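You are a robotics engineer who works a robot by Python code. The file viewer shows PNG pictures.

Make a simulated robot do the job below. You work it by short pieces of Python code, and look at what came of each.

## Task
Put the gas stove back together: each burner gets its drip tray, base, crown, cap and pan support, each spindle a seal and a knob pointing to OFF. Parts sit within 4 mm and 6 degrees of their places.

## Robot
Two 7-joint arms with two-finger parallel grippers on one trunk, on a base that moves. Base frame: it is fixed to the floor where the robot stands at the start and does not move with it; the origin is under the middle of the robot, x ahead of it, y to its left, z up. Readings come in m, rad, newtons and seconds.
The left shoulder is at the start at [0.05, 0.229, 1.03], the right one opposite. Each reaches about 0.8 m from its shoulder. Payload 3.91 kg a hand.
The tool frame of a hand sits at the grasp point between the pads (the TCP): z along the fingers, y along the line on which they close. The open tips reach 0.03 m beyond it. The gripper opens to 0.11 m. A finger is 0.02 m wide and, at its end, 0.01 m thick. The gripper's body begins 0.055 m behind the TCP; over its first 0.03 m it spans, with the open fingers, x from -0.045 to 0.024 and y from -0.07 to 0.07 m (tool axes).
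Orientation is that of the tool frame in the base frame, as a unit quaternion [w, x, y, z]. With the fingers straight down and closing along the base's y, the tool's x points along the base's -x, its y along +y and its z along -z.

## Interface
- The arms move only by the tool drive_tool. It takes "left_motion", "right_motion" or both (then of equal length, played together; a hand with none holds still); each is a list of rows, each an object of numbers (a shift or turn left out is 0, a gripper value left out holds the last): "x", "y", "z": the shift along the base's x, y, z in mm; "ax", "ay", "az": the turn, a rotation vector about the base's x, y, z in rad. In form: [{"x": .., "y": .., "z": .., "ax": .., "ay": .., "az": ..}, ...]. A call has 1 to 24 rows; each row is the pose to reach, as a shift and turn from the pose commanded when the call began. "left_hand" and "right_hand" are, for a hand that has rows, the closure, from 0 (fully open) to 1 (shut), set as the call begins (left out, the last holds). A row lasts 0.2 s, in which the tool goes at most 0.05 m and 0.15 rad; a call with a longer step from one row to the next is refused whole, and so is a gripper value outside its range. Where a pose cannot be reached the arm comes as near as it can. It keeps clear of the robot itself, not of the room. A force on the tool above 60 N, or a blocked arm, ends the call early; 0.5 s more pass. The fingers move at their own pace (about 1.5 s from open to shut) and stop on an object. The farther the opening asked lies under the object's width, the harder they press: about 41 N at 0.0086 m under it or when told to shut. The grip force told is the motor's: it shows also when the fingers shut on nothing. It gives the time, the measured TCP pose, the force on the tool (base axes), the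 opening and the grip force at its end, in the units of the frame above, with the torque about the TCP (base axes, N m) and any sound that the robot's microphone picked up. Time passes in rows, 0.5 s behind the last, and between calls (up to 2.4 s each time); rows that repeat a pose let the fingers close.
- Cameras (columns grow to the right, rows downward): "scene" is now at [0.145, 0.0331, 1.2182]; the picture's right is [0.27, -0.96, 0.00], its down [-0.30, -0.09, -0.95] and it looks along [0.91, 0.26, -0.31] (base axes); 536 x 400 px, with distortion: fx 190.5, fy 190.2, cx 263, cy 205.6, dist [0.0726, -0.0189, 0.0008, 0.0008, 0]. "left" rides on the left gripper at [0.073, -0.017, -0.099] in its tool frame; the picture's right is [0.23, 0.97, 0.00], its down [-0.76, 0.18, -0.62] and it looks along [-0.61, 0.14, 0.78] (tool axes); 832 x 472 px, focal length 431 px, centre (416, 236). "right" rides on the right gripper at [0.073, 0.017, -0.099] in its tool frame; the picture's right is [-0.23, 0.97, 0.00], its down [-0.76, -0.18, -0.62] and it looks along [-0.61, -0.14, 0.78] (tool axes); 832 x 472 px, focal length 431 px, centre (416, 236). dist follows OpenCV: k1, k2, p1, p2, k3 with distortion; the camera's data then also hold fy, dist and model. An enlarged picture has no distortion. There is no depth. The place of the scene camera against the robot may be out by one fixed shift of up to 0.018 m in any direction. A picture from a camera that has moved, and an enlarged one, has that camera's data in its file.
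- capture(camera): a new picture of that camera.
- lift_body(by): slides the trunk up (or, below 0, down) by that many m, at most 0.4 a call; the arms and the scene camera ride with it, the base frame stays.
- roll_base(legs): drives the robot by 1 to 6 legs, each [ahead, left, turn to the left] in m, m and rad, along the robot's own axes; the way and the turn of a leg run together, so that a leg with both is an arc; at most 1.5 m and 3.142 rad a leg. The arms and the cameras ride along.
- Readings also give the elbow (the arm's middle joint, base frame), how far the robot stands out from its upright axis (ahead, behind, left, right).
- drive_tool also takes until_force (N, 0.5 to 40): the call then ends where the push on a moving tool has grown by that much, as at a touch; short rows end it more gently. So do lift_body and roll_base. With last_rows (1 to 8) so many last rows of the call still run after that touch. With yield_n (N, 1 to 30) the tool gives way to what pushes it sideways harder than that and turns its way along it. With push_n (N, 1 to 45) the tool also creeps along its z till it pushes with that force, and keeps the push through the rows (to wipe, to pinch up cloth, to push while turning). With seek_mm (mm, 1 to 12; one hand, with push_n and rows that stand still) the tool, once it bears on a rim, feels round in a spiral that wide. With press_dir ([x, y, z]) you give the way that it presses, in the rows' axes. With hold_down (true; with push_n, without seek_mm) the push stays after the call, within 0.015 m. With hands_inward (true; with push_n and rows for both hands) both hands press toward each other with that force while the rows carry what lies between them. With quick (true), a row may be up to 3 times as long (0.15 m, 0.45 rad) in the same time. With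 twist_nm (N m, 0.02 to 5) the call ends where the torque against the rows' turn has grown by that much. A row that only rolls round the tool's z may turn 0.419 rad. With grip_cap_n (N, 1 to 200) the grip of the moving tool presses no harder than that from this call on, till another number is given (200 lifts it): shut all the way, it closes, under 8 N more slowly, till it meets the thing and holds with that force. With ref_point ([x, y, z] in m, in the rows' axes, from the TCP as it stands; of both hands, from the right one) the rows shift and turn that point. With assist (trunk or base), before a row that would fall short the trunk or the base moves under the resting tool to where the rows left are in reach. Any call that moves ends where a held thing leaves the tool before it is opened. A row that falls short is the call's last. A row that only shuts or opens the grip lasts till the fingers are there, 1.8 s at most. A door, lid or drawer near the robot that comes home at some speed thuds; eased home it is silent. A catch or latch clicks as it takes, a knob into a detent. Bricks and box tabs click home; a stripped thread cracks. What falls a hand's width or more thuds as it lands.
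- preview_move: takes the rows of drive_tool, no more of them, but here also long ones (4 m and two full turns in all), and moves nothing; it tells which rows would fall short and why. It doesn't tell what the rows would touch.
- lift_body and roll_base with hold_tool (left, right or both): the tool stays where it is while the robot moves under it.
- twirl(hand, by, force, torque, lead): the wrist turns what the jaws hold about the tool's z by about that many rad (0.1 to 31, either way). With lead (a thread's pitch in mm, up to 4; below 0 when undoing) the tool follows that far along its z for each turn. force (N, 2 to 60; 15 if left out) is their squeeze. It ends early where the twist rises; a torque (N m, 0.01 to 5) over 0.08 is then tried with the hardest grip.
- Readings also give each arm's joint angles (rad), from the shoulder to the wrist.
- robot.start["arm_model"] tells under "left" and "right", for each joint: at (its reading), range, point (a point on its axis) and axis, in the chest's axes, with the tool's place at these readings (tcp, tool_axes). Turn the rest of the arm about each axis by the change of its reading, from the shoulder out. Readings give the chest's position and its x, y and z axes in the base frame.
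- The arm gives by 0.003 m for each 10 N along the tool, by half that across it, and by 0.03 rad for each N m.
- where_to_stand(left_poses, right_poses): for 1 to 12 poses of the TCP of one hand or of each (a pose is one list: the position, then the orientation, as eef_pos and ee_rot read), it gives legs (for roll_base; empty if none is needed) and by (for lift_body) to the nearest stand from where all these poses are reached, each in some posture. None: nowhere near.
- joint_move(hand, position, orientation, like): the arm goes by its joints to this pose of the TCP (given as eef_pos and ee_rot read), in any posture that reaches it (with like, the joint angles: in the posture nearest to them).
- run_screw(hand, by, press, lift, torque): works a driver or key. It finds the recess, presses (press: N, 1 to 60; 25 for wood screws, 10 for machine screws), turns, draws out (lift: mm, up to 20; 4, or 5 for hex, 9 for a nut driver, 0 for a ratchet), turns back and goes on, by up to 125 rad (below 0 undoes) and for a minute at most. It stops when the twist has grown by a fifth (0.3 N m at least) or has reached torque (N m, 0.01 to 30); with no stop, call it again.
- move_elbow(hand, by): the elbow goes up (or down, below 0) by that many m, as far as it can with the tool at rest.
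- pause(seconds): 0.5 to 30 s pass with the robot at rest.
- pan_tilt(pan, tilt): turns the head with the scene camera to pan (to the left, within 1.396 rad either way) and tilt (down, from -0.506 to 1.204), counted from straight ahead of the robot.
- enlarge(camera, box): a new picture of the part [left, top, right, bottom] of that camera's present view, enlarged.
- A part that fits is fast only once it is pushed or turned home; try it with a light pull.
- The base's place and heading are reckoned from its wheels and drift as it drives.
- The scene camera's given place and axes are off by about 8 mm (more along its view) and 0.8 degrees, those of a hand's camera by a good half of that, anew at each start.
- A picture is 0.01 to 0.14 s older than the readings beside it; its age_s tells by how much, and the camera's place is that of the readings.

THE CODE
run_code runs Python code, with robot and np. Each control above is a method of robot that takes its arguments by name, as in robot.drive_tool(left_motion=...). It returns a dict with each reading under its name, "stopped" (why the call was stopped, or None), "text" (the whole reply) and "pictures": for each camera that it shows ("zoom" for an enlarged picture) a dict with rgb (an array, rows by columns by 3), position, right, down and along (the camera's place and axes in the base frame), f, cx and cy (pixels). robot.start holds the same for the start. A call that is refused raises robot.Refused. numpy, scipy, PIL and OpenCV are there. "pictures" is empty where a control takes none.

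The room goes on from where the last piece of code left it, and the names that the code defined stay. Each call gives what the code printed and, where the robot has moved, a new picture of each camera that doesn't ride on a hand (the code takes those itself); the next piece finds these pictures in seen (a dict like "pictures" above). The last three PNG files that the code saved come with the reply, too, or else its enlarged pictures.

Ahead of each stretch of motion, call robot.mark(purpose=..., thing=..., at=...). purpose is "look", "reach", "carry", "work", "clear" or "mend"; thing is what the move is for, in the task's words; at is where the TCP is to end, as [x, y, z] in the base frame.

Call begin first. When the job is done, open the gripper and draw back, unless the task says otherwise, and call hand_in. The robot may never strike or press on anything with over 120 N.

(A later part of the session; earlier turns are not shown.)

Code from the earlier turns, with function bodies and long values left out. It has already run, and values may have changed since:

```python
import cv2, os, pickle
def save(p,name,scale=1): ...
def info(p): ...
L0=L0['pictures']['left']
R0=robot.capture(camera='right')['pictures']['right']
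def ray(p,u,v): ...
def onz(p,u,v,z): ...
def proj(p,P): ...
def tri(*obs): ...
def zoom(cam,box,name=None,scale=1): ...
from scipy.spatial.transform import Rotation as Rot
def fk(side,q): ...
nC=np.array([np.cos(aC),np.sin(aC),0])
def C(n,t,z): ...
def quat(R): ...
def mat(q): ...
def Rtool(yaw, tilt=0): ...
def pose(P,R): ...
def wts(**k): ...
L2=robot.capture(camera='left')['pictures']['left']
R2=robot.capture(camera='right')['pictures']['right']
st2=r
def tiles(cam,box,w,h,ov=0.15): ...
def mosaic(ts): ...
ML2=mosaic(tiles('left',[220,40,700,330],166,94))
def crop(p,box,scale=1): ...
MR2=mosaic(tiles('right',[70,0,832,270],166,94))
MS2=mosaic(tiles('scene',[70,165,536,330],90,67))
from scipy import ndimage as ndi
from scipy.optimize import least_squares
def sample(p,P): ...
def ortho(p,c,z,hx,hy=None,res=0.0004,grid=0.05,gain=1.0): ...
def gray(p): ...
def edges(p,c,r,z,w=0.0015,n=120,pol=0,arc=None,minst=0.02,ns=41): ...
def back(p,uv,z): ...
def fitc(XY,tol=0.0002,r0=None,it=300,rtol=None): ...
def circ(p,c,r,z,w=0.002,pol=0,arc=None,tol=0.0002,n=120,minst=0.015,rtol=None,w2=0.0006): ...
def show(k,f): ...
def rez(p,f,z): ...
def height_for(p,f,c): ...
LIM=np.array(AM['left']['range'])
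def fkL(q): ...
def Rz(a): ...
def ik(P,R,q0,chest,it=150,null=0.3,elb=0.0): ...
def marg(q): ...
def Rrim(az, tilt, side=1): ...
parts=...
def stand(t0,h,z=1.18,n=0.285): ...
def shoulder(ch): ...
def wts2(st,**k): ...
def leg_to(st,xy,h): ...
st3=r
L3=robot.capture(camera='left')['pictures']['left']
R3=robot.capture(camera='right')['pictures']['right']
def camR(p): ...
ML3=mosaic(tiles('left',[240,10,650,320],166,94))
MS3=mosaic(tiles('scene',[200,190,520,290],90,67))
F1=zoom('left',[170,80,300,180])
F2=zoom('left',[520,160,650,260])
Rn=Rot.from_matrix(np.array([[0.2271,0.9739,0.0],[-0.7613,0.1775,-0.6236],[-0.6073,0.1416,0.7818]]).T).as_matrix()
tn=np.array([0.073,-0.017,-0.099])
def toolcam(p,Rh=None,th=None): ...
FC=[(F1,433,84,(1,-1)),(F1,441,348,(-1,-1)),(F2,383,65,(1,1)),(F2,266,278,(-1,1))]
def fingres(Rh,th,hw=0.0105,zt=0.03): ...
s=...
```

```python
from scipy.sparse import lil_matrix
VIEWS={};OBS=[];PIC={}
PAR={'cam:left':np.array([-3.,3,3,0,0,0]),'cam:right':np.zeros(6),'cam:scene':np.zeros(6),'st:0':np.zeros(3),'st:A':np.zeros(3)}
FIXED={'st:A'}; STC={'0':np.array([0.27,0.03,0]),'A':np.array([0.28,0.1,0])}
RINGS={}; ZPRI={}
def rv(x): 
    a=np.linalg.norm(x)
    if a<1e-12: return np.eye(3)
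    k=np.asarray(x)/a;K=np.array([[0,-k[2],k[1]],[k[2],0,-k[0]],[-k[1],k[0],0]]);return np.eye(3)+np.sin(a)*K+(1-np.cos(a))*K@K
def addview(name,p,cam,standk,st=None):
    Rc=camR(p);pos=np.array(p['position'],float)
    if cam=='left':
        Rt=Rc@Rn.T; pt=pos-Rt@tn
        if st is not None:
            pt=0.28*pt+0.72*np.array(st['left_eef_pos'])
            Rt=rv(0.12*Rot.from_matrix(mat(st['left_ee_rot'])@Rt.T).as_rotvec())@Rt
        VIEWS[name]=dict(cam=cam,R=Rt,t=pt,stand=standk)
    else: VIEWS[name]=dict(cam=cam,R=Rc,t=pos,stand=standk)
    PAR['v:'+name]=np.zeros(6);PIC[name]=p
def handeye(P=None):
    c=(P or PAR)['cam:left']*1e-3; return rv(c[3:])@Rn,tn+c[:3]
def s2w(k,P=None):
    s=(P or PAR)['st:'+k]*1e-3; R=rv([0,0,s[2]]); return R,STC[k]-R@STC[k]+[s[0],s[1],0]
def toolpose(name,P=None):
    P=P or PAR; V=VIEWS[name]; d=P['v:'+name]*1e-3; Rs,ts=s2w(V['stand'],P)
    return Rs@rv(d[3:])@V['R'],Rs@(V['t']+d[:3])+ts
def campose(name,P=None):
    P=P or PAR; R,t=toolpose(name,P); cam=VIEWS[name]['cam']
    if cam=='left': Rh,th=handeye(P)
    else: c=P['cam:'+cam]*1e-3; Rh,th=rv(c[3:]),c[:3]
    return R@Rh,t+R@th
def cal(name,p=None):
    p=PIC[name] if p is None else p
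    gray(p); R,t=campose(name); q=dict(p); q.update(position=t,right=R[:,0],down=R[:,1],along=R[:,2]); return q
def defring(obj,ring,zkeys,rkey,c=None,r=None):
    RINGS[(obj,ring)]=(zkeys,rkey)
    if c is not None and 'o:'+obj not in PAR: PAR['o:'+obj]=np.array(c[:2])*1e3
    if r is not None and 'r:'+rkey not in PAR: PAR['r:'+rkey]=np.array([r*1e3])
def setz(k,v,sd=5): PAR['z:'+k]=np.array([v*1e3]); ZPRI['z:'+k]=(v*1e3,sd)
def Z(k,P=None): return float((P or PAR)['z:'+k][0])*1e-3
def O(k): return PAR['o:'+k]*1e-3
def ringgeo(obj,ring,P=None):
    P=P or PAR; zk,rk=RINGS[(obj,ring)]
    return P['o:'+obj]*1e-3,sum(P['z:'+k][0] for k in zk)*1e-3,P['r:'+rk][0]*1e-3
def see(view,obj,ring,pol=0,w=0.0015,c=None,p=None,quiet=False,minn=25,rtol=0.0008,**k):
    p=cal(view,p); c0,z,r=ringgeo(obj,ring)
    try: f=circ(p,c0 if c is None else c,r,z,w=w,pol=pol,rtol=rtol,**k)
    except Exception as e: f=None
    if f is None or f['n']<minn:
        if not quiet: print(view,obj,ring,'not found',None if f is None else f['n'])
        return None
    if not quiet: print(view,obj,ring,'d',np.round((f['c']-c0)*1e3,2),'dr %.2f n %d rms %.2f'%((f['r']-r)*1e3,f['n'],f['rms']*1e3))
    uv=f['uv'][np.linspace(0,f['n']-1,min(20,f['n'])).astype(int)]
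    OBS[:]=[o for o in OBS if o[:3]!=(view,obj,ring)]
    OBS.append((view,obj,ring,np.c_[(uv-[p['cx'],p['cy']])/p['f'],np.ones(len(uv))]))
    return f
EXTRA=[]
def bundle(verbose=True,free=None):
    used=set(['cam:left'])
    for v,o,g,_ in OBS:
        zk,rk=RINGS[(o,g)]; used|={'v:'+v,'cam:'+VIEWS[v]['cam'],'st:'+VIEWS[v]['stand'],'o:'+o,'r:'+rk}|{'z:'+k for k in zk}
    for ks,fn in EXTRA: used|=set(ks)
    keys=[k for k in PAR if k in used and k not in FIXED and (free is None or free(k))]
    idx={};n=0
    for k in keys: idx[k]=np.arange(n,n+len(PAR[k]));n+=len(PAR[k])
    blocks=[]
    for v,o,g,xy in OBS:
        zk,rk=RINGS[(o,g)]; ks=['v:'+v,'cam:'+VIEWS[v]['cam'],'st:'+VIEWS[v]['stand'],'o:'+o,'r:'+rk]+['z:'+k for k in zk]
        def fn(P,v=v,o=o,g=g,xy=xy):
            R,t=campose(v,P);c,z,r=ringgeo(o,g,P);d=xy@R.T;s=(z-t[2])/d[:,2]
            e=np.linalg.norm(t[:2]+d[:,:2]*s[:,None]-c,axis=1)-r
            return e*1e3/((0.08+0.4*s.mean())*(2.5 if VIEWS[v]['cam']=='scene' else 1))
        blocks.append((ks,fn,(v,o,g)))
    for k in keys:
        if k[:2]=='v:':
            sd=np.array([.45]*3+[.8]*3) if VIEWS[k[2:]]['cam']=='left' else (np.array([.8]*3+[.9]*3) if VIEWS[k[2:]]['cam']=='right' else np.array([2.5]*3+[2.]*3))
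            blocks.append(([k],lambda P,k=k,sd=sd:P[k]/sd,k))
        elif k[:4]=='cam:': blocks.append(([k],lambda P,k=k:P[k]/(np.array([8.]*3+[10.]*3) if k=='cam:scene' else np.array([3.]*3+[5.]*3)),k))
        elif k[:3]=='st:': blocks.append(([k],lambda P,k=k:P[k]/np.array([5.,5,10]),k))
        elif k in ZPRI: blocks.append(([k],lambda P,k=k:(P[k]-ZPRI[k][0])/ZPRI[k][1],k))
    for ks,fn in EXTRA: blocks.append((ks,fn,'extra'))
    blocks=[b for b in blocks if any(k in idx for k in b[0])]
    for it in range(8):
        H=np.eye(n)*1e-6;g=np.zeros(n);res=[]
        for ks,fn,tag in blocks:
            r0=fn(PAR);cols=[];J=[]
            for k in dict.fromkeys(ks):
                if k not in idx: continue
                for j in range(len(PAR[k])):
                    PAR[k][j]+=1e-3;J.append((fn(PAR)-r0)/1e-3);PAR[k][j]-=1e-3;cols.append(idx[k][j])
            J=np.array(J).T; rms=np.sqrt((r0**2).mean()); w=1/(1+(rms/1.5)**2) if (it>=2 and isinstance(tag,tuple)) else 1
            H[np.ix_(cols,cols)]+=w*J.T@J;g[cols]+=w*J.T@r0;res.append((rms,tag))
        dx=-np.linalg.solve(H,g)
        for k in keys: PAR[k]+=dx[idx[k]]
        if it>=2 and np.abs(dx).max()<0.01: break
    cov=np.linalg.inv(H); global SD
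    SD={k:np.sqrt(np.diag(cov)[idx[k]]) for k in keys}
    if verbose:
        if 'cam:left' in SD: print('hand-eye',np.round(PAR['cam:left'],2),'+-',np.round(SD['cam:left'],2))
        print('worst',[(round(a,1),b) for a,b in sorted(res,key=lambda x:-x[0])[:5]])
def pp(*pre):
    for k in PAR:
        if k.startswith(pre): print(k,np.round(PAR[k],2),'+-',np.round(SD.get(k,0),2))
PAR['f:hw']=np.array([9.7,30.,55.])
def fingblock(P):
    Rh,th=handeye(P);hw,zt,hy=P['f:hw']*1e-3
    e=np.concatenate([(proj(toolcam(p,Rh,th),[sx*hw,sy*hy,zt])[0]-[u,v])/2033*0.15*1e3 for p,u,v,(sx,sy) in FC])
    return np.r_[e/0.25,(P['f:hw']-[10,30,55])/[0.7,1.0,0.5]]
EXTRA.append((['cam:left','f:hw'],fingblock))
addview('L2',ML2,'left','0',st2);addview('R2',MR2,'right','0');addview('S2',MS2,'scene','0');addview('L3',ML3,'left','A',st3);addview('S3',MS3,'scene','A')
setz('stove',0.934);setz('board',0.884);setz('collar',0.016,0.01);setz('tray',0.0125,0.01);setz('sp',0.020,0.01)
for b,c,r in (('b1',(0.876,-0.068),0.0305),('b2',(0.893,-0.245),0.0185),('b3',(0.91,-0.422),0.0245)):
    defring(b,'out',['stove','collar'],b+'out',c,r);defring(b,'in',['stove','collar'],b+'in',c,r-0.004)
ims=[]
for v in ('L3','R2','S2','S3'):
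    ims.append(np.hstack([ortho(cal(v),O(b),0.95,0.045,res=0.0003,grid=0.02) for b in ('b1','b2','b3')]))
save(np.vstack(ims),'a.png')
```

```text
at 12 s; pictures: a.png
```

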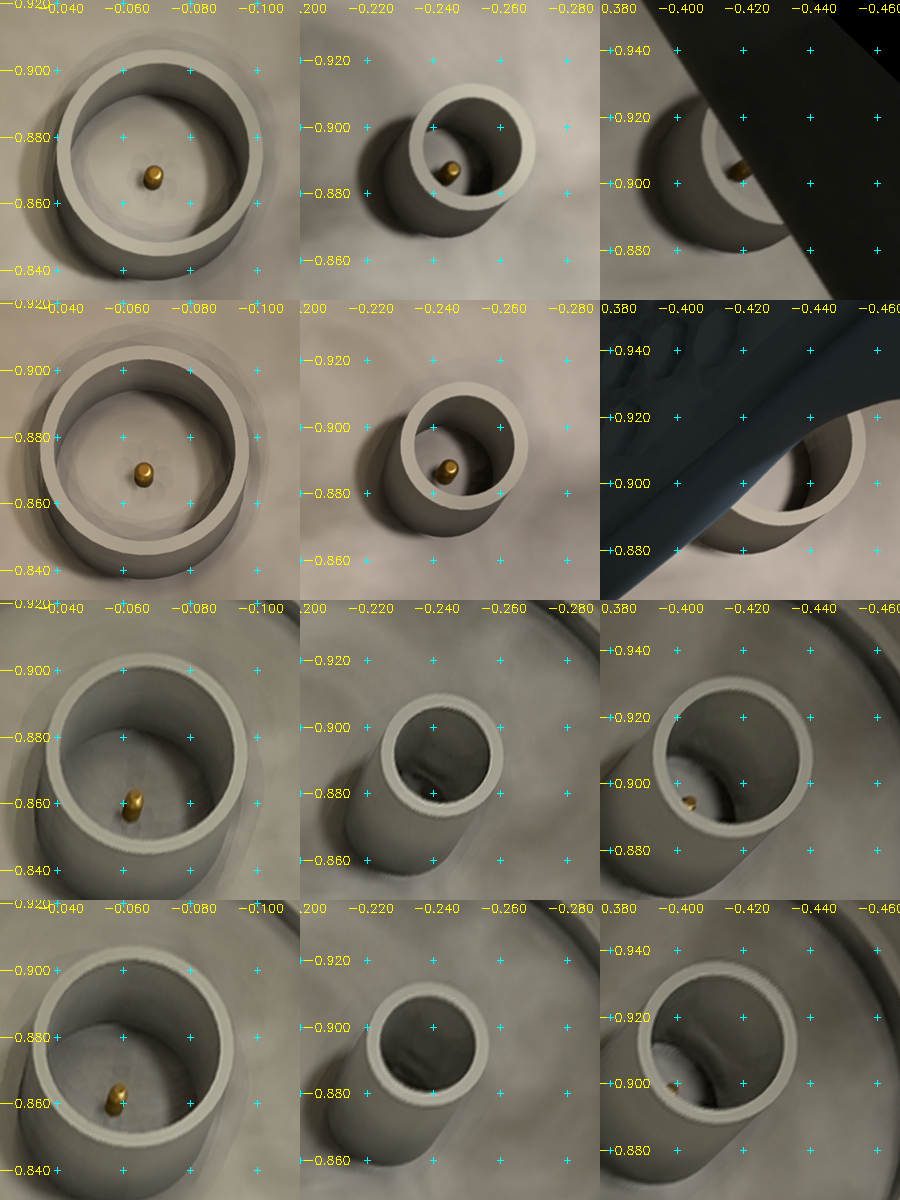

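```python
def find(p,c0,z,rps,search=0.012,res=0.0003):
    R=max(r for r,_ in rps)+search+0.003; n=int(R/res); ax=np.arange(-n,n+1)*res
    P=np.stack(np.broadcast_arrays(c0[0]+ax[:,None],c0[1]+ax[None,:],z),-1)
    uv=proj(p,P.reshape(-1,3)).astype(np.float32).reshape(len(ax),len(ax),2)
    g=cv2.remap(gray(p).mean(2),uv[...,0],uv[...,1],cv2.INTER_LINEAR,borderMode=cv2.BORDER_REPLICATE)
    gx=ndi.gaussian_filter(g,1.3,order=(1,0));gy=ndi.gaussian_filter(g,1.3,order=(0,1));m=np.hypot(gx,gy)+0.02
    gx,gy=gx/m,gy/m; k=int(search/res); S=np.zeros((2*k+1,2*k+1))
    for r,pol in rps:
        for a in np.linspace(0,2*np.pi,72,endpoint=False):
            i=n+int(round(r*np.cos(a)/res));j=n+int(round(r*np.sin(a)/res))
            d=gx[i-k:i+k+1,j-k:j+k+1]*np.cos(a)+gy[i-k:i+k+1,j-k:j+k+1]*np.sin(a)
            S+=(np.maximum(pol*d,0) if pol else np.abs(d))**3
    i,j=np.unravel_index(np.argmax(S),S.shape)
    return np.array([c0[0]+(i-k)*res,c0[1]+(j-k)*res]),S.max()/72/len(rps)
POL={}
def look(view,obj,rings=None,search=0.012,p=None,c0=None,**k):
    rings=rings or [g for (o,g) in RINGS if o==obj]
    z=ringgeo(obj,rings[0])[1]; same=[g for g in rings if abs(ringgeo(obj,g)[1]-z)<3e-4]
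    c,sc=find(cal(view,p),O(obj) if c0 is None else c0,z,[(ringgeo(obj,g)[2],POL.get((obj,g),0)) for g in same],search)
    return [see(view,obj,g,pol=POL.get((obj,g),0),c=c,p=p,**k) for g in rings]
for b in ('b1','b2','b3'): POL[(b,'out')]=-1;POL[(b,'in')]=1
for v,bs in (('L3','12'),('R2','123'),('S2','123'),('S3','123')):
    for b in bs: look(v,'b'+b,tol=0.0002 if v[0]!='S' else 0.0004,rtol=0.0013)
for s,c in (('sp1',(0.733,-0.082)),('sp2',(0.75,-0.26)),('sp3',(0.767,-0.437))):
    defring(s,'top',['stove','sp'],'sptop',c,0.003)
for t in ('trayL','trayM','trayS'):
    defring(t,'out',['board','tray'],'trayout',parts[t],0.068);defring(t,'in',['board','tray'],'trayin',parts[t],0.066);POL[(t,'in')]=1;POL[(t,'out')]=-1
for v,ts in (('L2','LMS'),('R2','LM'),('S2','LM'),('L3','M')):
    for t in ts: look(v,'tray'+t,tol=0.0002 if v[0]!='S' else 0.0005,rtol=0.002,w=0.0012,search=0.015)
bundle();pp('cam','st','o:','z:','r:','f:')
```

```text
L3 b1 out d [-0.73 -2.8 ] dr 0.48 n 119 rms 0.05
L3 b1 in d [-0.72 -2.78] dr 0.33 n 120 rms 0.05
L3 b2 out d [ 1.02 -6.52] dr 0.53 n 114 rms 0.05
L3 b2 in d [ 1.12 -6.54] dr 0.21 n 118 rms 0.08
R2 b1 out d [0.04 1.77] dr 0.88 n 120 rms 0.05
R2 b1 in d [0.05 1.77] dr 0.73 n 120 rms 0.05
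R2 b2 out d [ 1.4  -4.14] dr 0.71 n 120 rms 0.04
R2 b2 in d [ 1.42 -4.14] dr 0.50 n 120 rms 0.04
R2 b3 out d [ 2.68 -9.38] dr 0.75 n 50 rms 0.04
R2 b3 in d [ 2.59 -9.65] dr 0.31 n 41 rms 0.05
S2 b1 out d [-0.86  1.11] dr -0.37 n 120 rms 0.07
S2 b1 in d [-0.82  1.09] dr -0.35 n 120 rms 0.06
S2 b2 out d [-1.41  2.46] dr -0.14 n 120 rms 0.06
S2 b2 in d [-1.33  2.41] dr -0.12 n 120 rms 0.06
S2 b3 out d [-2.    5.33] dr -0.45 n 120 rms 0.08
S2 b3 in d [-1.98  5.32] dr -0.40 n 120 rms 0.09
S3 b1 out d [1.18 5.24] dr -0.35 n 120 rms 0.06
S3 b1 in d [1.21 5.24] dr -0.34 n 120 rms 0.06
S3 b2 out d [1.86 6.79] dr -0.10 n 120 rms 0.04
S3 b2 in d [1.93 6.75] dr -0.16 n 120 rms 0.05
S3 b3 out d [2.38 9.89] dr -0.42 n 120 rms 0.06
S3 b3 in d [2.41 9.89] dr -0.38 n 120 rms 0.06
L2 trayL out d [0.76 3.29] dr -0.60 n 106 rms 0.07
L2 trayL in d [0.84 3.21] dr -0.62 n 104 rms 0.06
L2 trayM out d [-0.92  2.99] dr -0.52 n 105 rms 0.09
L2 trayM in d [-0.79  2.8 ] dr -0.64 n 86 rms 0.05
L2 trayS out d [1.09 0.94] dr -0.22 n 50 rms 0.07
L2 trayS in d [0.99 0.78] dr -0.54 n 33 rms 0.05
R2 trayL out d [6.25 8.86] dr 0.61 n 48 rms 0.07
R2 trayL in d [6.15 8.99] dr 0.88 n 53 rms 0.05
R2 trayM out d [8.43 8.3 ] dr 1.99 n 48 rms 0.09
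R2 trayM in d [7.5  9.48] dr 0.44 n 34 rms 0.07
S2 trayL out d [ 4.59 -0.34] dr -1.19 n 96 rms 0.12
S2 trayL in d [ 4.85 -0.27] dr -1.47 n 54 rms 0.06
S2 trayM out not found 20
S2 trayM in d [-13.64   5.37] dr -0.23 n 63 rms 0.09
L3 trayM out not found None
L3 trayM in not found None
hand-eye [-4.06  2.33  1.12  2.77  2.04 -6.62] +- [0.56 0.3  1.18 1.15 1.35 1.94]
worst [(np.float64(13.5), ('S2', 'trayM', 'in')), (np.float64(2.0), ('R2', 'trayM', 'out')), (np.float64(1.1), 'z:stove'), (np.float64(1.0), 'z:board'), (np.float64(0.9), 'cam:right')]
cam:left [-4.06  2.33  1.12  2.77  2.04 -6.62] +- [0.56 0.3  1.18 1.15 1.35 1.94]
cam:right [-2.05 -1.03  4.96  4.55 -3.59 -3.5 ] +- [1.77 1.7  1.44 2.05 1.78 2.  ]
cam:scene [ -1.78  -0.65 -13.4   -0.29   5.89  -6.08] +- [2.11 2.53 2.28 2.74 2.69 1.86]
st:0 [ 2.12 -3.1   7.18] +- [1.11 1.74 1.71]
st:A [0. 0. 0.] +- 0
f:hw [ 9.68 29.53 55.56] +- [0.15 0.92 0.42]
z:stove [939.69] +- [2.6]
z:board [879.06] +- [2.84]
z:collar [16.] +- [0.01]
z:tray [12.5] +- [0.01]
z:sp [20.] +- 0
o:b1 [871.39 -69.4 ] +- [1.65 0.99]
r:b1out [30.6] +- [0.18]
r:b1in [26.52] +- [0.16]
o:b2 [ 891.06 -248.05] +- [1.81 1.71]
r:b2out [18.77] +- [0.12]
r:b2in [14.6] +- [0.1]
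o:b3 [ 910.62 -426.58] +- [2.06 2.68]
r:b3out [24.65] +- [0.17]
r:b3in [20.52] +- [0.15]
o:sp1 [733. -82.] +- 0
r:sptop [3.] +- 0
o:sp2 [ 750. -260.] +- 0
o:sp3 [ 767. -437.] +- 0
o:trayL [793.59 249.27] +- [1.43 1.55]
r:trayout [68.28] +- [0.37]
r:trayin [66.17] +- [0.36]
o:trayM [948.94 232.9 ] +- [2.08 1.59]
o:trayS [1002.35  544.9 ] +- [2.63 3.13]
at 12 s; pictures: none, as the robot has not moved
```

```python
def drop(v=None,o=None,g=None): OBS[:]=[x for x in OBS if not((v is None or x[0]==v) and (o is None or x[1]==o) and (g is None or x[2]==g))]
drop('S2','trayM');drop('R2','trayM')
setz('collar',0.016,1.5);setz('tray',0.0125,0.5);setz('sp',0.020,2)
setz('crown',0.02,4);setz('base',0.024,4);setz('seal',0.008,1)
bundle()
ks=['crownL','crownM','crownS','baseL','sealA','sealB','sealC','capL','capM','capS','knobA','knobC']
def sheet(view,ks,z,h=0.045,res=0.0003,cols=4,gain=1.5,cs=None):
    p=cal(view) if isinstance(view,str) else view
    ims=[ortho(p,(O(k) if 'o:'+k in PAR else parts[k]),z(k) if callable(z) else z,h,res=res,grid=0.02,gain=gain)[:int(2*h/res)-1,:int(2*h/res)-1] for k in ks]
    while len(ims)%cols: ims.append(ims[0]*0)
    return np.vstack([np.hstack(ims[i:i+cols]) for i in range(0,len(ims),cols)])
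zz=lambda k:Z('board')+dict(cro=0.02,bas=0.024,sea=0.008,cap=0.012,kno=0.028)[k[:3]]
save(sheet('L2',ks,zz),'a.png');save(sheet('S2',ks,zz),'b.png')
pp('z:')
```

```text
hand-eye [-4.01  2.4   1.12  3.    1.75 -6.19] +- [0.56 0.31 1.19 1.19 1.4  2.03]
worst [(np.float64(1.1), 'z:stove'), (np.float64(0.9), 'cam:right'), (np.float64(0.9), 'z:board'), (np.float64(0.9), 'cam:left'), (np.float64(0.8), 'cam:scene')]
z:stove [939.3] +- [2.85]
z:board [879.39] +- [2.95]
z:collar [16.48] +- [1.45]
z:tray [12.45] +- [0.5]
z:sp [20.] +- 0
z:crown [20.] +- 0
z:base [24.] +- 0
z:seal [8.] +- 0
at 12 s; pictures: a.png, b.png
```

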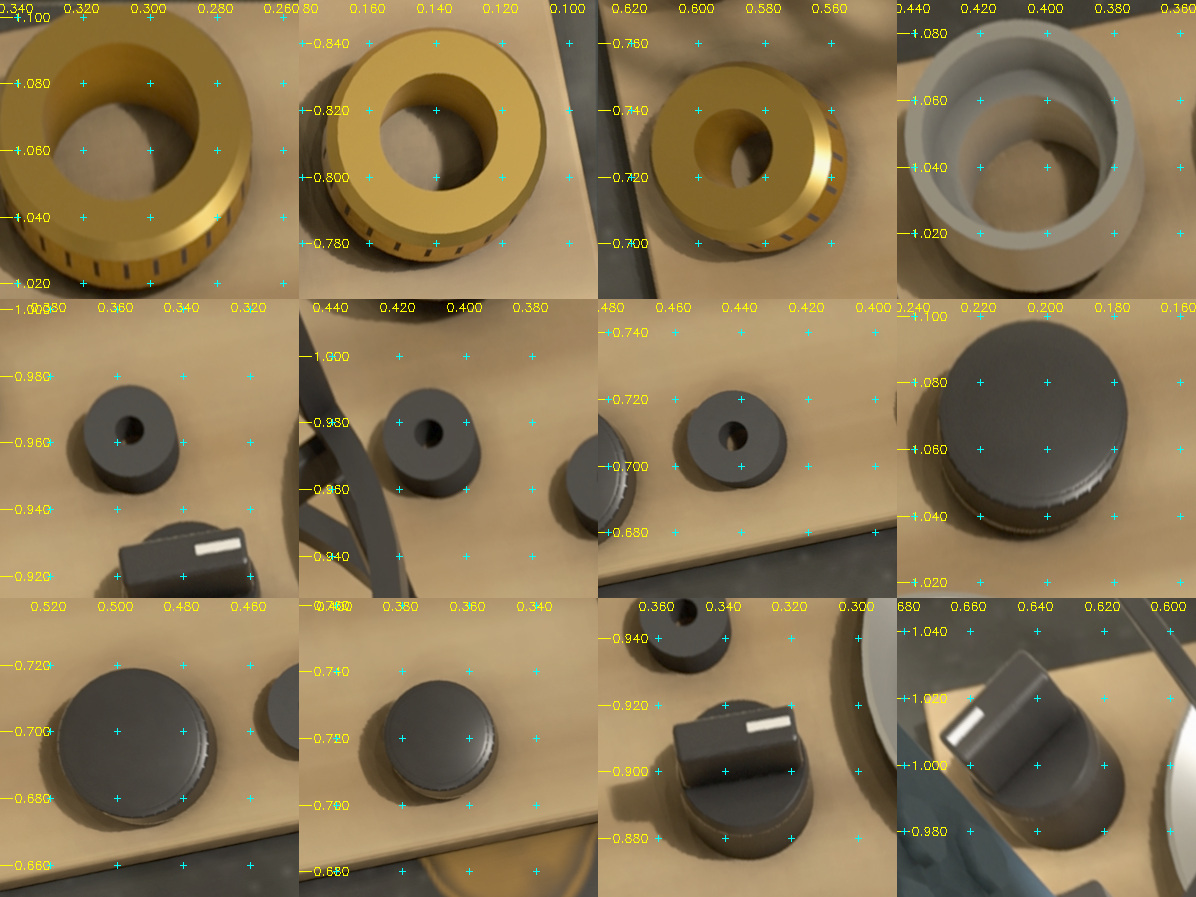

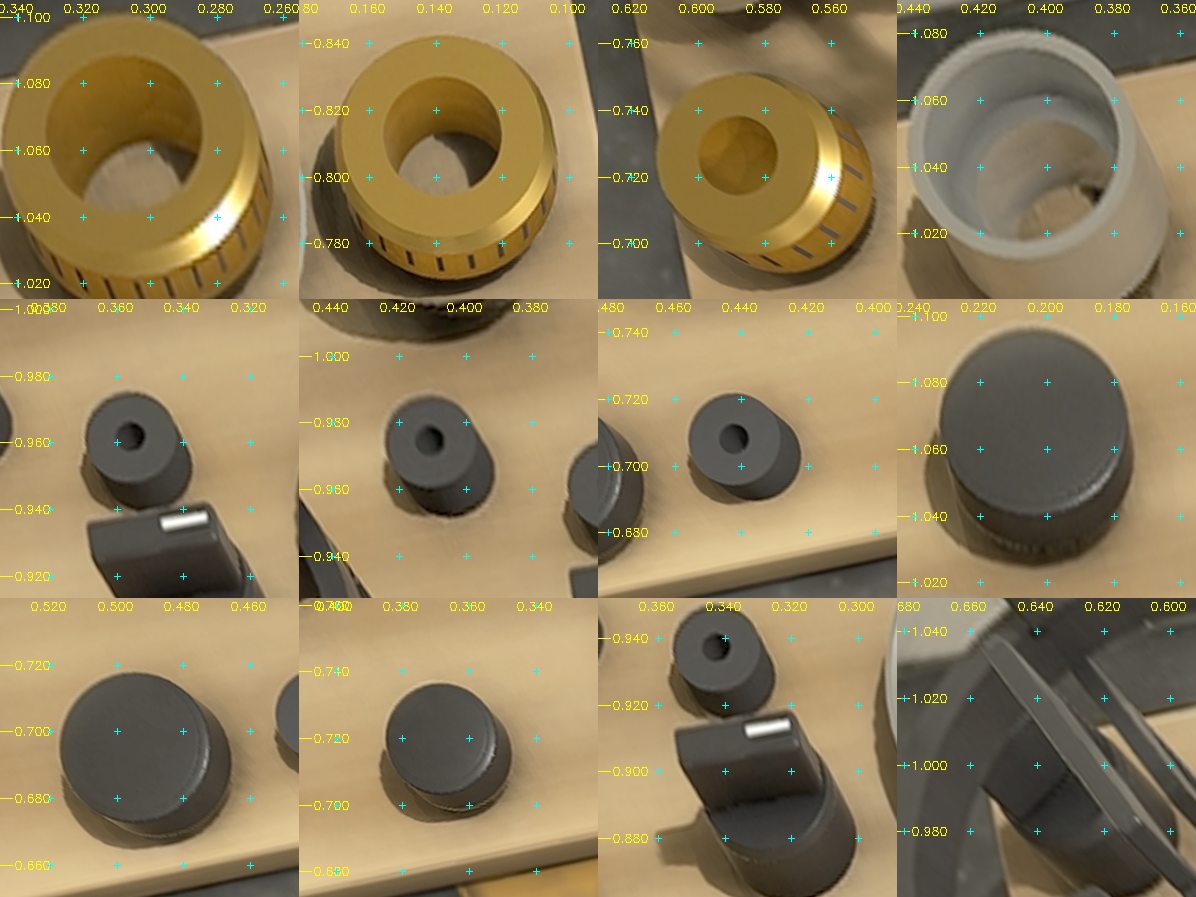

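```python
for k,c,r in (('crownL',(1.068,0.309),0.0235),('crownM',(0.8135,0.139),0.0175),('crownS',(0.7285,0.5895),0.0118)):
    defring(k,'in',['board','crown'],k+'in',c,r);POL[(k,'in')]=1
for k,c,r in (('baseL',(1.05,0.408),0.0345),('baseM',(0.883,0.618),0.0285),('baseS',(0.806,0.606),0.0225)):
    defring(k,'out',['board','base'],k+'out',c,r);defring(k,'in',['board','base'],k+'in',c,r-0.0047);POL[(k,'in')]=1;POL[(k,'out')]=0
for k,c in (('sealA',(0.9635,0.3565)),('sealB',(0.977,0.4113)),('sealC',(0.709,0.4424))):
    defring(k,'out',['board','seal'],'sealout',c,0.0138);defring(k,'in',['board','seal'],'sealin',c,0.0044);POL[(k,'in')]=1;POL[(k,'out')]=0
for v,ks in (('L2',['crownL','crownM','crownS','baseL','sealA','sealB','sealC']),('S2',['crownL','crownM','crownS','baseL','baseS','sealA','sealB','sealC']),('R2',['crownM','baseL','sealA','sealB'])):
    for k in ks: look(v,k,tol=0.0002 if v[0]!='S' else 0.0003,rtol=0.001,w=0.0012,search=0.008)
bundle();pp('cam','st','o:','z:','r:','f:')
```

```text
L2 crownL in d [ 0.81 -0.12] dr -0.04 n 89 rms 0.05
L2 crownM in d [-0.03  0.19] dr 0.15 n 119 rms 0.06
L2 crownS in d [0.15 0.04] dr 0.00 n 104 rms 0.05
L2 baseL out d [-0.2  0.4] dr 0.04 n 118 rms 0.06
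L2 baseL in d [-0.25  0.37] dr -0.51 n 119 rms 0.06
L2 sealA out d [ 0.01 -0.26] dr -0.06 n 117 rms 0.04
L2 sealA in d [ 0.27 -0.21] dr -0.17 n 113 rms 0.04
L2 sealB out d [-0.48 -0.13] dr -0.06 n 116 rms 0.05
L2 sealB in d [-0.22 -0.04] dr -0.18 n 116 rms 0.04
L2 sealC out d [-0.06  0.14] dr -0.01 n 115 rms 0.05
L2 sealC in d [0.04 0.22] dr -0.04 n 112 rms 0.03
S2 crownL in d [-2.9  -1.11] dr -0.10 n 94 rms 0.04
S2 crownM in d [-1.07 -0.91] dr 0.16 n 95 rms 0.04
S2 crownS in d [-2.04 -1.37] dr 0.06 n 120 rms 0.03
S2 baseL out d [-3.06 -0.07] dr -0.13 n 120 rms 0.03
S2 baseL in d [-3.04 -0.06] dr -0.39 n 120 rms 0.03
S2 baseS out d [-5.76 -0.52] dr 0.12 n 119 rms 0.05
S2 baseS in d [-5.75 -0.48] dr -0.24 n 120 rms 0.04
S2 sealA out d [-1.74 -0.53] dr -0.14 n 119 rms 0.06
S2 sealA in d [-1.69 -0.49] dr -0.10 n 120 rms 0.02
S2 sealB out d [-2.55 -0.56] dr -0.11 n 119 rms 0.06
S2 sealB in d [-2.5  -0.41] dr -0.10 n 120 rms 0.03
S2 sealC out d [-0.92 -0.13] dr -0.04 n 118 rms 0.05
S2 sealC in d [-0.86 -0.02] dr -0.01 n 120 rms 0.03
R2 crownM in d [ 0.85 -1.53] dr 0.26 n 82 rms 0.03
R2 baseL out d [-0.36  0.82] dr -0.02 n 96 rms 0.07
R2 baseL in d [-0.38  0.85] dr -0.35 n 104 rms 0.06
R2 sealA out d [ 0.05 -0.08] dr -0.03 n 117 rms 0.05
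R2 sealA in d [0.13 0.  ] dr 0.03 n 109 rms 0.03
R2 sealB out d [-0.6  0.2] dr -0.04 n 117 rms 0.04
R2 sealB in d [-0.52  0.3 ] dr 0.02 n 109 rms 0.04
hand-eye [-4.06  2.3   1.    2.83  2.14 -7.02] +- [0.56 0.3  1.18 1.12 1.22 1.92]
worst [(np.float64(1.1), 'z:board'), (np.float64(1.0), 'z:stove'), (np.float64(0.9), 'cam:left'), (np.float64(0.9), 'cam:right'), (np.float64(0.8), 'cam:scene')]
cam:left [-4.06  2.3   1.    2.83  2.14 -7.02] +- [0.56 0.3  1.18 1.12 1.22 1.92]
cam:right [-1.97 -1.67  4.6   3.69 -4.39 -2.98] +- [1.71 1.42 1.41 1.52 1.63 1.81]
cam:scene [ -2.35   1.18 -13.4    2.48   6.94  -6.19] +- [1.94 2.17 2.23 1.88 2.37 1.82]
st:0 [ 2.37 -3.39  8.11] +- [1.09 1.7  1.43]
st:A [0. 0. 0.] +- 0
f:hw [ 9.69 29.45 55.57] +- [0.15 0.91 0.42]
z:stove [938.92] +- [2.75]
z:board [878.42] +- [2.86]
z:collar [16.44] +- [1.45]
z:tray [12.69] +- [0.44]
z:sp [20.] +- 0
o:b1 [871.61 -69.37] +- [1.6  0.97]
r:b1out [30.63] +- [0.17]
r:b1in [26.55] +- [0.15]
o:b2 [ 891.36 -248.2 ] +- [1.76 1.67]
r:b2out [18.8] +- [0.11]
r:b2in [14.62] +- [0.09]
o:b3 [ 911.02 -426.98] +- [2.   2.59]
r:b3out [24.72] +- [0.16]
r:b3in [20.57] +- [0.14]
o:sp1 [733. -82.] +- 0
r:sptop [3.] +- 0
o:sp2 [ 750. -260.] +- 0
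o:sp3 [ 767. -437.] +- 0
o:trayL [793.81 249.49] +- [1.42 1.55]
r:trayout [68.3] +- [0.37]
r:trayin [66.24] +- [0.36]
o:trayM [949.37 233.32] +- [2.07 1.57]
o:trayS [1002.33  545.69] +- [2.59 3.11]
z:crown [17.19] +- [0.5]
z:base [23.11] +- [0.54]
z:seal [7.26] +- [0.49]
o:crownL [1072.14  310.85] +- [2.73 2.02]
r:crownLin [23.64] +- [0.16]
o:crownM [815.72 139.01] +- [1.42 1.11]
r:crownMin [17.82] +- [0.11]
o:crownS [728.68 592.35] +- [1.75 3.27]
r:crownSin [11.9] +- [0.09]
o:baseL [1050.8   410.39] +- [2.7  2.47]
r:baseLout [34.6] +- [0.2]
r:baseLin [29.48] +- [0.17]
o:baseM [883. 618.] +- 0
r:baseMout [28.5] +- 0
r:baseMin [23.8] +- 0
o:baseS [801.58 607.88] +- [1.95 3.38]
r:baseSout [22.75] +- [0.23]
r:baseSin [17.66] +- [0.22]
o:sealA [964.42 357.76] +- [2.24 2.15]
r:sealout [13.8] +- [0.08]
r:sealin [4.36] +- [0.04]
o:sealB [977.27 412.94] +- [2.35 2.42]
o:sealC [708.73 443.48] +- [1.45 2.49]
at 12 s; pictures: none, as the robot has not moved
```

```python
Rh,th=handeye()
for u,v in [(383,65),(428,72),(455,77),(500,105),(560,190),(615,295),(720,345),(800,450)]:
    o,d=ray(toolcam(F2,Rh,th),u,v); print(o+d*(0.0097-o[0])/d[0])
def boxpts(x,y,z,s=0.01):
    g=[np.linspace(a,b,max(2,int(np.ceil((b-a)/s))+1)) for a,b in (x,y,z)]
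    G=np.stack(np.meshgrid(*g,indexing='ij'),-1); m=np.zeros(G.shape[:3],bool); m[[0,-1]]=1;m[:,[0,-1]]=1;m[:,:,[0,-1]]=1
    return G[m]
def cylpts(r,z,s=0.012):
    a=np.linspace(0,2*np.pi,24,endpoint=False);zs=np.linspace(z[0],z[1],int((z[1]-z[0])/s)+2)
    return np.array([[r*np.cos(t),r*np.sin(t),q] for t in a for q in zs])
BODY=np.vstack([boxpts((-.045,.024),(-.07,.07),(-.085,-.055)),boxpts((-.047,.03),(-.065,.065),(-.105,-.085),0.015),cylpts(0.05,(-.24,-.105),0.02),boxpts((.05,.11),(-.048,.01),(-.14,-.08),0.015)])
def handpts(w,fingers=True):
    f=np.vstack([boxpts((-.01,.01),(w/2,w/2+.0105),(-.005,.03),0.005),boxpts((-.011,.011),(w/2,w/2+.02),(-.055,-.005),0.01)])
    return np.vstack([BODY,f,f*[1,-1,1]]) if fingers else BODY
DIM=dict(tray=(.0685,.013),baseL=(.035,.024),baseM=(.029,.024),baseS=(.023,.024),crownL=(.04,.018),crownM=(.034,.018),crownS=(.028,.018),capL=(.029,.013),capM=(.023,.013),capS=(.017,.013),seal=(.014,.008),knob=(.02,.03),supp=(.079,.175))
parts.update(capL=(1.073,0.206),capM=(0.697,0.497),capS=(0.721,0.37),knobA=(0.912,0.337),knobB=(0.945,0.632),knobC=(1.008,0.647),supp=(0.828,0.457))
ONBOARD=[k for k in parts if k[:2]!='sp' and len(k)>2]
BH={'b1':[(.031,.017)],'b2':[(.019,.017)],'b3':[(.025,.017)],'sp1':[(.004,.021)],'sp2':[(.004,.021)],'sp3':[(.004,.021)]}
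def XY(k): return O(k) if 'o:'+k in PAR else np.array(parts[k])
def obstacles():
    L=[(k,XY(k),*(DIM.get(k) or DIM[k[:4]]),Z('board')) for k in ONBOARD]
    for k,v in BH.items(): L+=[(k,XY(k),r,h,Z('stove')) for r,h in v]
    return L
def clear(P,R,w=0.11,skip=(),fingers=True,extra=None,top=3):
    X=handpts(w,fingers)
    if extra is not None: X=np.vstack([X,extra])
    X=X@R.T+P; out=[]
    for k,c,r,h,z0 in obstacles():
        if k in skip: continue
        a=np.linalg.norm(X[:,:2]-c,axis=1)-r;b=X[:,2]-z0-h
        out.append((float((np.hypot(np.maximum(a,0),np.maximum(b,0))+np.minimum(np.maximum(a,b),0)).min()),k))
    if 'stove' not in skip:
        u=(O('b1')-O('b3'));u/=np.linalg.norm(u);v=np.array([u[1],-u[0]]);Y=X[:,:2]-O('b2')
        a=np.maximum(np.abs(Y@u)-0.277,np.maximum(Y@v-0.105,-Y@v-0.18));b=X[:,2]-Z('stove')
        out.append((float((np.hypot(np.maximum(a,0),np.maximum(b,0))+np.minimum(np.maximum(a,b),0)).min()),'stove'))
    if 'board' not in skip: out.append((float(X[:,2].min()-Z('board')),'board'))
    out.append((float(1.195-(X@nC).max()),'wall'))
    return [(k,round(d*1e3)) for d,k in sorted(out)[:top]]
TILT=np.radians(42)
def rimpose(c,z0,az,side=1,zt=0.0085,off=0.0):
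    # finger tips' line lies on the wall's middle at height zt; off shifts the TCP along the wall's upper normal
    u=np.array([np.cos(az),np.sin(az),0]);R=Rrim(az,TILT,side)
    tip=np.r_[c,z0]+u*(0.067-(0.0125-zt)*np.tan(TILT))+[0,0,zt]
    return tip-0.03*R[:,2]-side*off*R[:,1],R
CH=(np.array([0.2776,0.0972,1.1802]),-0.9925)
Q_SC=np.array([1.3,1.8,-1.5,1.3,1.6,-1.3,0.5])
def ikbest(P,R,seeds=None,ch=None,**k):
    res=[]
    for s in (seeds or [Q_SC]):
        q,e,el=ik(P,R,s,ch or CH,**k);res.append((q,e,el))
    return min(res,key=lambda r:r[1]+0.001*(0.3-min(0.3,np.delete(marg(r[0]),3).min())))
for t,azs in (('trayL',(110,125,140,230,250,290,310)),('trayM',(150,170,190,210,230,245)),('trayS',(150,160,255,262,270)),('b1',(70,90,110,130,150)),('b2',(90,110,130,150,170)),('b3',(100,120,135,150))):
    for az in azs:
        P,R=rimpose(XY(t),Z('board') if t[0]=='t' else Z('stove'),np.radians(az))
        q,e,el=ikbest(P,R,elb=0.3)
        print(t,az,'err %.3f'%e,np.round(q,2),'elb z %.2f'%el[2],clear(P,R,0.01,skip=(t,'board') if t[0]=='t' else (t,'stove')))
```

```text
[0.0097 0.0556 0.0293]
[0.0097 0.0593 0.0298]
[0.0097 0.0615 0.03  ]
[0.0097 0.064  0.0271]
[0.0097 0.0644 0.0164]
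[0.0097 0.0634 0.0042]
[0.0097 0.0692 0.0009]
[ 0.0097  0.0698 -0.0088]
trayL 110 err 0.021 [ 1.22  2.57 -2.11  1.96  2.73 -0.66 -0.27] elb z 1.26 [('supp', -26), ('capS', 18), ('sealC', 30)]
trayL 125 err 0.070 [ 1.17  2.57 -2.18  2.16  2.83 -0.39 -0.24] elb z 1.27 [('capS', 17), ('supp', 18), ('sealC', 27)]
trayL 140 err 0.121 [ 1.19  2.57 -2.25  2.35  2.58 -0.11  0.1 ] elb z 1.26 [('capS', 24), ('sealC', 42), ('supp', 55)]
trayL 230 err 0.288 [ 1.67  1.62 -2.32  2.51  0.82 -1.92  3.  ] elb z 1.17 [('crownM', 44), ('stove', 54), ('trayM', 115)]
trayL 250 err 0.321 [ 1.13  1.53 -1.64  2.28  1.13 -1.93  3.  ] elb z 1.17 [('crownM', 14), ('stove', 34), ('b1', 97)]
trayL 290 err 0.000 [ 1.55  1.49 -1.97  1.79  1.54 -1.89 -1.48] elb z 1.17 [('crownM', -7), ('stove', 22), ('trayM', 62)]
trayL 310 err 0.000 [ 1.49  1.51 -1.9   1.57  1.69 -1.88 -1.4 ] elb z 1.17 [('crownM', 10), ('trayM', 30), ('stove', 35)]
trayM 150 err 0.000 [ 1.21  2.36 -1.98  2.1   0.74 -0.19  2.43] elb z 1.25 [('trayL', 5), ('supp', 5), ('knobA', 40)]
trayM 170 err 0.000 [ 1.62  2.41 -2.1   2.28  0.49 -0.78  2.74] elb z 1.16 [('trayL', 0), ('crownM', 66), ('knobA', 66)]
trayM 190 err 0.000 [ 2.14  2.42 -2.33  2.33  0.33 -1.37  2.86] elb z 1.05 [('trayL', 2), ('crownM', 19), ('stove', 80)]
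trayM 210 err 0.015 [ 2.66  2.48 -2.57  2.23  0.08 -1.83  2.9 ] elb z 0.96 [('crownM', 7), ('trayL', 12), ('stove', 43)]
trayM 230 err 0.193 [ 1.57  1.6  -2.01  2.02  0.85 -1.7   3.  ] elb z 1.17 [('crownM', 7), ('stove', 28), ('trayL', 48)]
trayM 245 err 0.205 [ 0.41  1.43 -0.73  1.8   0.91 -1.88  3.  ] elb z 1.13 [('stove', 9), ('crownM', 15), ('trayL', 69)]
trayS 150 err 0.000 [ 1.87  2.34 -1.88  0.71  2.24 -1.11  0.2 ] elb z 1.12 [('supp', -25), ('baseM', 1), ('baseS', 14)]
trayS 160 err 0.000 [ 1.68  2.44 -1.99  1.03  2.39 -0.79  0.41] elb z 1.15 [('supp', -46), ('baseM', 1), ('baseS', 12)]
trayS 255 err 0.000 [ 2.73  2.34 -2.09  1.38  0.04 -1.67  2.88] elb z 0.99 [('sealA', 18), ('sealB', 18), ('supp', 19)]
trayS 262 err 0.000 [ 2.84  2.28 -2.14  1.25 -0.02 -1.72  2.95] elb z 1.00 [('sealA', 18), ('sealB', 18), ('knobA', 19)]
trayS 270 err 0.016 [ 2.97  2.21 -2.21  1.08 -0.09 -1.74  3.  ] elb z 1.01 [('baseL', 8), ('sealA', 17), ('wall', 17)]
b1 70 err 0.000 [ 1.27  1.64 -1.51  1.59  2.31 -1.    0.29] elb z 1.18 [('board', 59), ('crownM', 94), ('trayM', 101)]
b1 90 err 0.000 [ 1.02  1.81 -1.36  1.92  2.12 -0.62  0.76] elb z 1.21 [('board', 59), ('crownM', 69), ('trayM', 98)]
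b1 110 err 0.000 [ 0.75  1.89 -1.17  2.19  1.31 -0.39  1.87] elb z 1.25 [('board', 59), ('crownM', 68), ('trayL', 112)]
b1 130 err 0.000 [ 1.4   1.77 -1.71  2.38  0.73 -0.86  2.63] elb z 1.18 [('board', 59), ('crownM', 70), ('sp1', 87)]
b1 150 err 0.000 [-0.09  0.99  0.01  2.43  0.44 -1.62  2.63] elb z 1.01 [('board', 59), ('sp1', 65), ('crownM', 101)]
b2 90 err 0.000 [ 1.52  1.26 -1.72  1.59  1.81 -0.67  1.18] elb z 1.17 [('b1', 8), ('board', 59), ('sp1', 79)]
b2 110 err 0.000 [ 1.52  1.26 -1.73  1.83  1.13 -0.71  2.12] elb z 1.17 [('b1', 8), ('board', 59), ('sp1', 68)]
b2 130 err 0.000 [ 1.04  1.1  -1.15  1.94  0.73 -1.16  2.59] elb z 1.11 [('b1', 29), ('sp1', 42), ('board', 59)]
b2 150 err 0.000 [ 0.68  0.64 -0.6   1.88  0.28 -1.68  2.59] elb z 0.99 [('sp1', 40), ('board', 59), ('sp2', 66)]
b2 170 err 0.000 [ 0.59 -0.06 -0.13  1.67 -0.57 -1.76  2.28] elb z 0.94 [('sp2', 26), ('board', 59), ('sp1', 88)]
b3 100 err 0.000 [ 1.54  0.66 -1.78  1.    1.76 -0.64  1.45] elb z 1.17 [('b2', 8), ('board', 59), ('sp2', 79)]
b3 120 err 0.000 [ 1.57  0.61 -1.8   1.17  1.17 -0.74  2.33] elb z 1.17 [('b2', 12), ('sp2', 49), ('board', 59)]
b3 135 err 0.000 [ 1.33  0.5  -1.37  1.15  0.75 -1.1   2.55] elb z 1.12 [('sp2', 44), ('b2', 55), ('board', 59)]
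b3 150 err 0.000 [ 1.13  0.22 -0.86  0.98  0.26 -1.36  2.56] elb z 1.06 [('sp2', 41), ('board', 59), ('sp3', 65)]
at 12 s; pictures: none, as the robot has not moved
```

```python
def family(P,R,ch=None,q0=None,n=22):
    ch=ch or CH; out=[]
    cp,h=ch;Rc=Rz(h);Pl=Rc.T@(np.array(P)-cp);Rl=Rc.T@R
    def solve(q):
        for k in range(40):
            t,Rt,pts,ax=fkL(q); e=np.r_[Pl-t,0.3*Rot.from_matrix(Rl@Rt.T).as_rotvec()]
            J=np.r_[np.cross(ax,t-pts).T,0.3*ax.T]
            if np.abs(e).max()<2e-5: return q,J,pts
            dq=J.T@np.linalg.solve(J@J.T+1e-5*np.eye(6),e); q=q+dq*min(1,0.3/np.abs(dq).max())
        return None
    s=solve(np.array(Q_SC if q0 is None else q0,float))
    if s is None: return []
    for sg in (1,-1):
        q,J,pts=s; prev=None
        for i in range(n):
            out.append((q.copy(),Rc@pts[3]+cp))
            v=np.linalg.svd(J)[2][-1]
            v=v*sg*np.sign(v[0]+1e-9) if prev is None else v*np.sign(v@prev)
            prev=v; t=solve(q+0.2*v)
            if t is None: break
            q,J,pts=t
    return out
def wrap(q):
    q=q.copy()
    if q[5]>0: q[4]+=np.pi;q[5]*=-1;q[6]+=np.pi
    q[[2,4,6]]=(q[[2,4,6]]+np.pi)%(2*np.pi)-np.pi; return q
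def best(P,R,ch=None,zmin=1.14,q0=None):
    F=[(wrap(q),el) for q,el in family(P,R,ch,q0) if el[2]>zmin and q[3]>0]
    if not F: return None
    q,el=max(F,key=lambda f:min(0.45,np.delete(marg(f[0]),3).min())-0.05*abs(f[0][0]-1.0))
    return q,el,min(np.delete(marg(q),3).min(),LIM[3,1]-q[3])
def rep(tag,b,cl=''):
    print(tag,None if b is None else ('m %.2f %s ez %.2f'%(b[2],np.round(b[0],2),b[1][2])),cl)
for t,azs in (('trayL',(240,310,320,330)),('b1',(70,90,240,250,290)),('trayM',(150,180,200,220,235)),('b3',(120,135)),('trayS',(262,275,285)),('b2',(125,140,))):
  for az in azs:
    for side in (1,-1):
        P,R=rimpose(XY(t),Z('board') if t[0]=='t' else Z('stove'),np.radians(az),side)
        rep('%s %d %+d'%(t,az,side),best(P,R),clear(P,R,0.01,skip=(t,'board') if t[0]=='t' else (t,'stove')))
```

```text
trayL 240 +1 m 0.08 [ 1.    1.56 -1.57  2.4   1.   -1.92 -1.74] ez 1.17 [('crownM', 30), ('stove', 48), ('trayM', 108)]
trayL 240 -1 m 0.08 [ 0.98  1.56 -1.56  2.4   1.   -1.92  1.4 ] ez 1.17 [('crownM', 30), ('stove', 38), ('trayM', 108)]
trayL 310 +1 m 0.16 [ 1.91  1.49 -2.35  1.57  1.73 -1.84 -1.4 ] ez 1.18 [('crownM', 10), ('trayM', 30), ('stove', 35)]
trayL 310 -1 m 0.17 [ 1.94  1.48 -2.4   1.56  1.73 -1.84  1.74] ez 1.18 [('crownM', 10), ('stove', 18), ('trayM', 22)]
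trayL 320 +1 m 0.16 [ 1.92  1.51 -2.37  1.46  1.8  -1.84 -1.36] ez 1.18 [('trayM', 13), ('crownM', 27), ('stove', 50)]
trayL 320 -1 m 0.16 [ 1.82  1.51 -2.26  1.46  1.79 -1.85  1.78] ez 1.18 [('trayM', 12), ('stove', 22), ('crownM', 27)]
trayL 330 +1 m 0.13 [ 0.97  1.54 -1.38  1.37  1.84 -1.87 -1.3 ] ez 1.17 [('trayM', 5), ('crownM', 41), ('stove', 71)]
trayL 330 -1 m 0.13 [ 0.99  1.54 -1.41  1.37  1.84 -1.87  1.84] ez 1.17 [('trayM', 5), ('stove', 32), ('crownM', 41)]
b1 70 +1 m 0.53 [ 1.01  1.65 -1.27  1.59  2.34 -0.99  0.28] ez 1.19 [('board', 59), ('crownM', 94), ('trayM', 101)]
b1 70 -1 m 0.26 [-0.56  2.29 -0.51  1.59 -2.6  -0.88  2.49] ez 1.34 [('board', 59), ('crownM', 81), ('trayM', 101)]
b1 90 +1 m 0.60 [ 1.01  1.81 -1.35  1.92  2.13 -0.61  0.76] ez 1.21 [('board', 59), ('crownM', 69), ('trayM', 98)]
b1 90 -1 m 0.60 [ 1.01  1.81 -1.35  1.92  2.13 -0.61 -2.38] ez 1.21 [('board', 59), ('crownM', 67), ('trayM', 102)]
b1 240 +1 m 0.24 [ 1.82  0.48 -2.27  1.28  1.66 -1.77 -2.02] ez 1.24 [('sp2', 40), ('board', 59), ('b2', 67)]
b1 240 -1 m 0.22 [ 1.81  0.49 -2.24  1.27  1.64 -1.78  1.13] ez 1.23 [('sp2', 40), ('b2', 48), ('board', 59)]
b1 250 +1 m 0.18 [ 1.77  0.44 -2.25  1.07  1.73 -1.82 -2.  ] ez 1.22 [('sp2', 36), ('b2', 39), ('board', 59)]
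b1 250 -1 m 0.19 [ 1.77  0.44 -2.26  1.07  1.74 -1.82  1.14] ez 1.22 [('b2', 19), ('sp2', 43), ('board', 59)]
b1 290 +1 None [('b2', 8), ('board', 59), ('sp2', 133)]
b1 290 -1 None [('b2', 8), ('board', 59), ('sp2', 83)]
trayM 150 +1 m 0.36 [ 0.26  2.2  -1.64  2.1  -1.15 -0.5  -1.57] ez 1.34 [('trayL', 5), ('supp', 5), ('knobA', 40)]
trayM 150 -1 m 0.37 [ 0.26  2.2  -1.63  2.1  -1.15 -0.51  1.57] ez 1.34 [('supp', -56), ('trayL', 5), ('knobA', 40)]
trayM 180 +1 m 0.19 [ 0.7   2.11 -1.63  2.32  0.18 -0.83 -2.55] ez 1.29 [('trayL', 0), ('crownM', 45), ('knobA', 75)]
trayM 180 -1 m 0.19 [ 0.8   2.11 -1.7   2.32  0.21 -0.84  0.52] ez 1.28 [('trayL', 0), ('crownM', 28), ('supp', 35)]
trayM 200 +1 m 0.22 [ 0.94  1.9  -1.62  2.3   0.51 -1.28 -2.54] ez 1.23 [('trayL', 5), ('crownM', 7), ('stove', 59)]
trayM 200 -1 m 0.22 [ 1.    1.9  -1.67  2.3   0.51 -1.29  0.58] ez 1.22 [('trayL', 5), ('crownM', 7), ('supp', 90)]
trayM 220 +1 m 0.38 [ 0.67  1.7  -1.21  2.14  0.78 -1.55 -2.35] ez 1.20 [('crownM', 7), ('trayL', 27), ('stove', 33)]
trayM 220 -1 m 0.38 [ 0.73  1.69 -1.27  2.13  0.78 -1.56  0.79] ez 1.20 [('crownM', 7), ('trayL', 33), ('stove', 44)]
trayM 235 +1 m 0.27 [ 1.04  1.55 -1.48  1.95  0.91 -1.73 -2.27] ez 1.17 [('crownM', 7), ('stove', 24), ('trayL', 58)]
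trayM 235 -1 m 0.27 [ 1.06  1.55 -1.49  1.95  0.91 -1.73  0.87] ez 1.17 [('crownM', 7), ('stove', 13), ('trayL', 55)]
b3 120 +1 m 0.73 [ 1.45  0.63 -1.6   1.17  1.07 -0.83  2.27] ez 1.15 [('b2', 12), ('sp2', 49), ('board', 59)]
b3 120 -1 m 0.91 [ 1.49  0.62 -1.66  1.17  1.1  -0.8  -0.85] ez 1.16 [('b2', 31), ('sp2', 40), ('board', 59)]
b3 135 +1 m 0.36 [ 1.45  0.51 -1.59  1.15  0.88 -1.02  2.64] ez 1.15 [('sp2', 44), ('b2', 55), ('board', 59)]
b3 135 -1 m 0.91 [ 1.49  0.51 -1.66  1.15  0.91 -0.99 -0.48] ez 1.15 [('b2', 43), ('sp2', 44), ('board', 59)]
trayS 262 +1 m 0.42 [ 0.31  1.84 -1.29  1.25  1.42 -1.05 -2.58] ez 1.24 [('sealA', 18), ('sealB', 18), ('knobA', 19)]
trayS 262 -1 m 0.74 [ 1.06  1.83 -1.74  1.25  1.18 -1.25  0.5 ] ez 1.21 [('supp', -26), ('baseL', 11), ('sealA', 18)]
trayS 275 +1 m 0.36 [ 0.96  1.66 -1.64  0.94  1.33 -1.35 -2.64] ez 1.18 [('baseL', 1), ('wall', 7), ('sealA', 17)]
trayS 275 -1 m 0.65 [ 1.05  1.66 -1.71  0.94  1.31 -1.36  0.5 ] ez 1.18 [('baseL', 1), ('supp', 12), ('sealB', 24)]
trayS 285 +1 None [('wall', -16), ('baseL', 1), ('crownL', 29)]
trayS 285 -1 m 0.58 [ 1.01  1.48 -1.69  0.56  1.43 -1.43  0.42] ez 1.15 [('baseL', 1), ('crownL', 29), ('knobA', 30)]
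b2 125 +1 m 0.42 [ 1.33  1.18 -1.51  1.93  0.82 -0.98  2.58] ez 1.15 [('b1', 15), ('sp1', 41), ('board', 59)]
b2 125 -1 m 0.59 [ 1.28  1.18 -1.45  1.93  0.82 -1.   -0.58] ez 1.14 [('b1', 34), ('sp1', 40), ('board', 59)]
b2 140 +1 m 0.04 [ 1.44  1.03 -1.64  1.93  0.72 -1.22  2.96] ez 1.16 [('sp1', 41), ('b1', 57), ('board', 59)]
b2 140 -1 m 0.59 [ 1.41  1.03 -1.59  1.93  0.71 -1.23 -0.2 ] ez 1.15 [('sp1', 41), ('b1', 43), ('board', 59)]
at 12 s; pictures: none, as the robot has not moved
```

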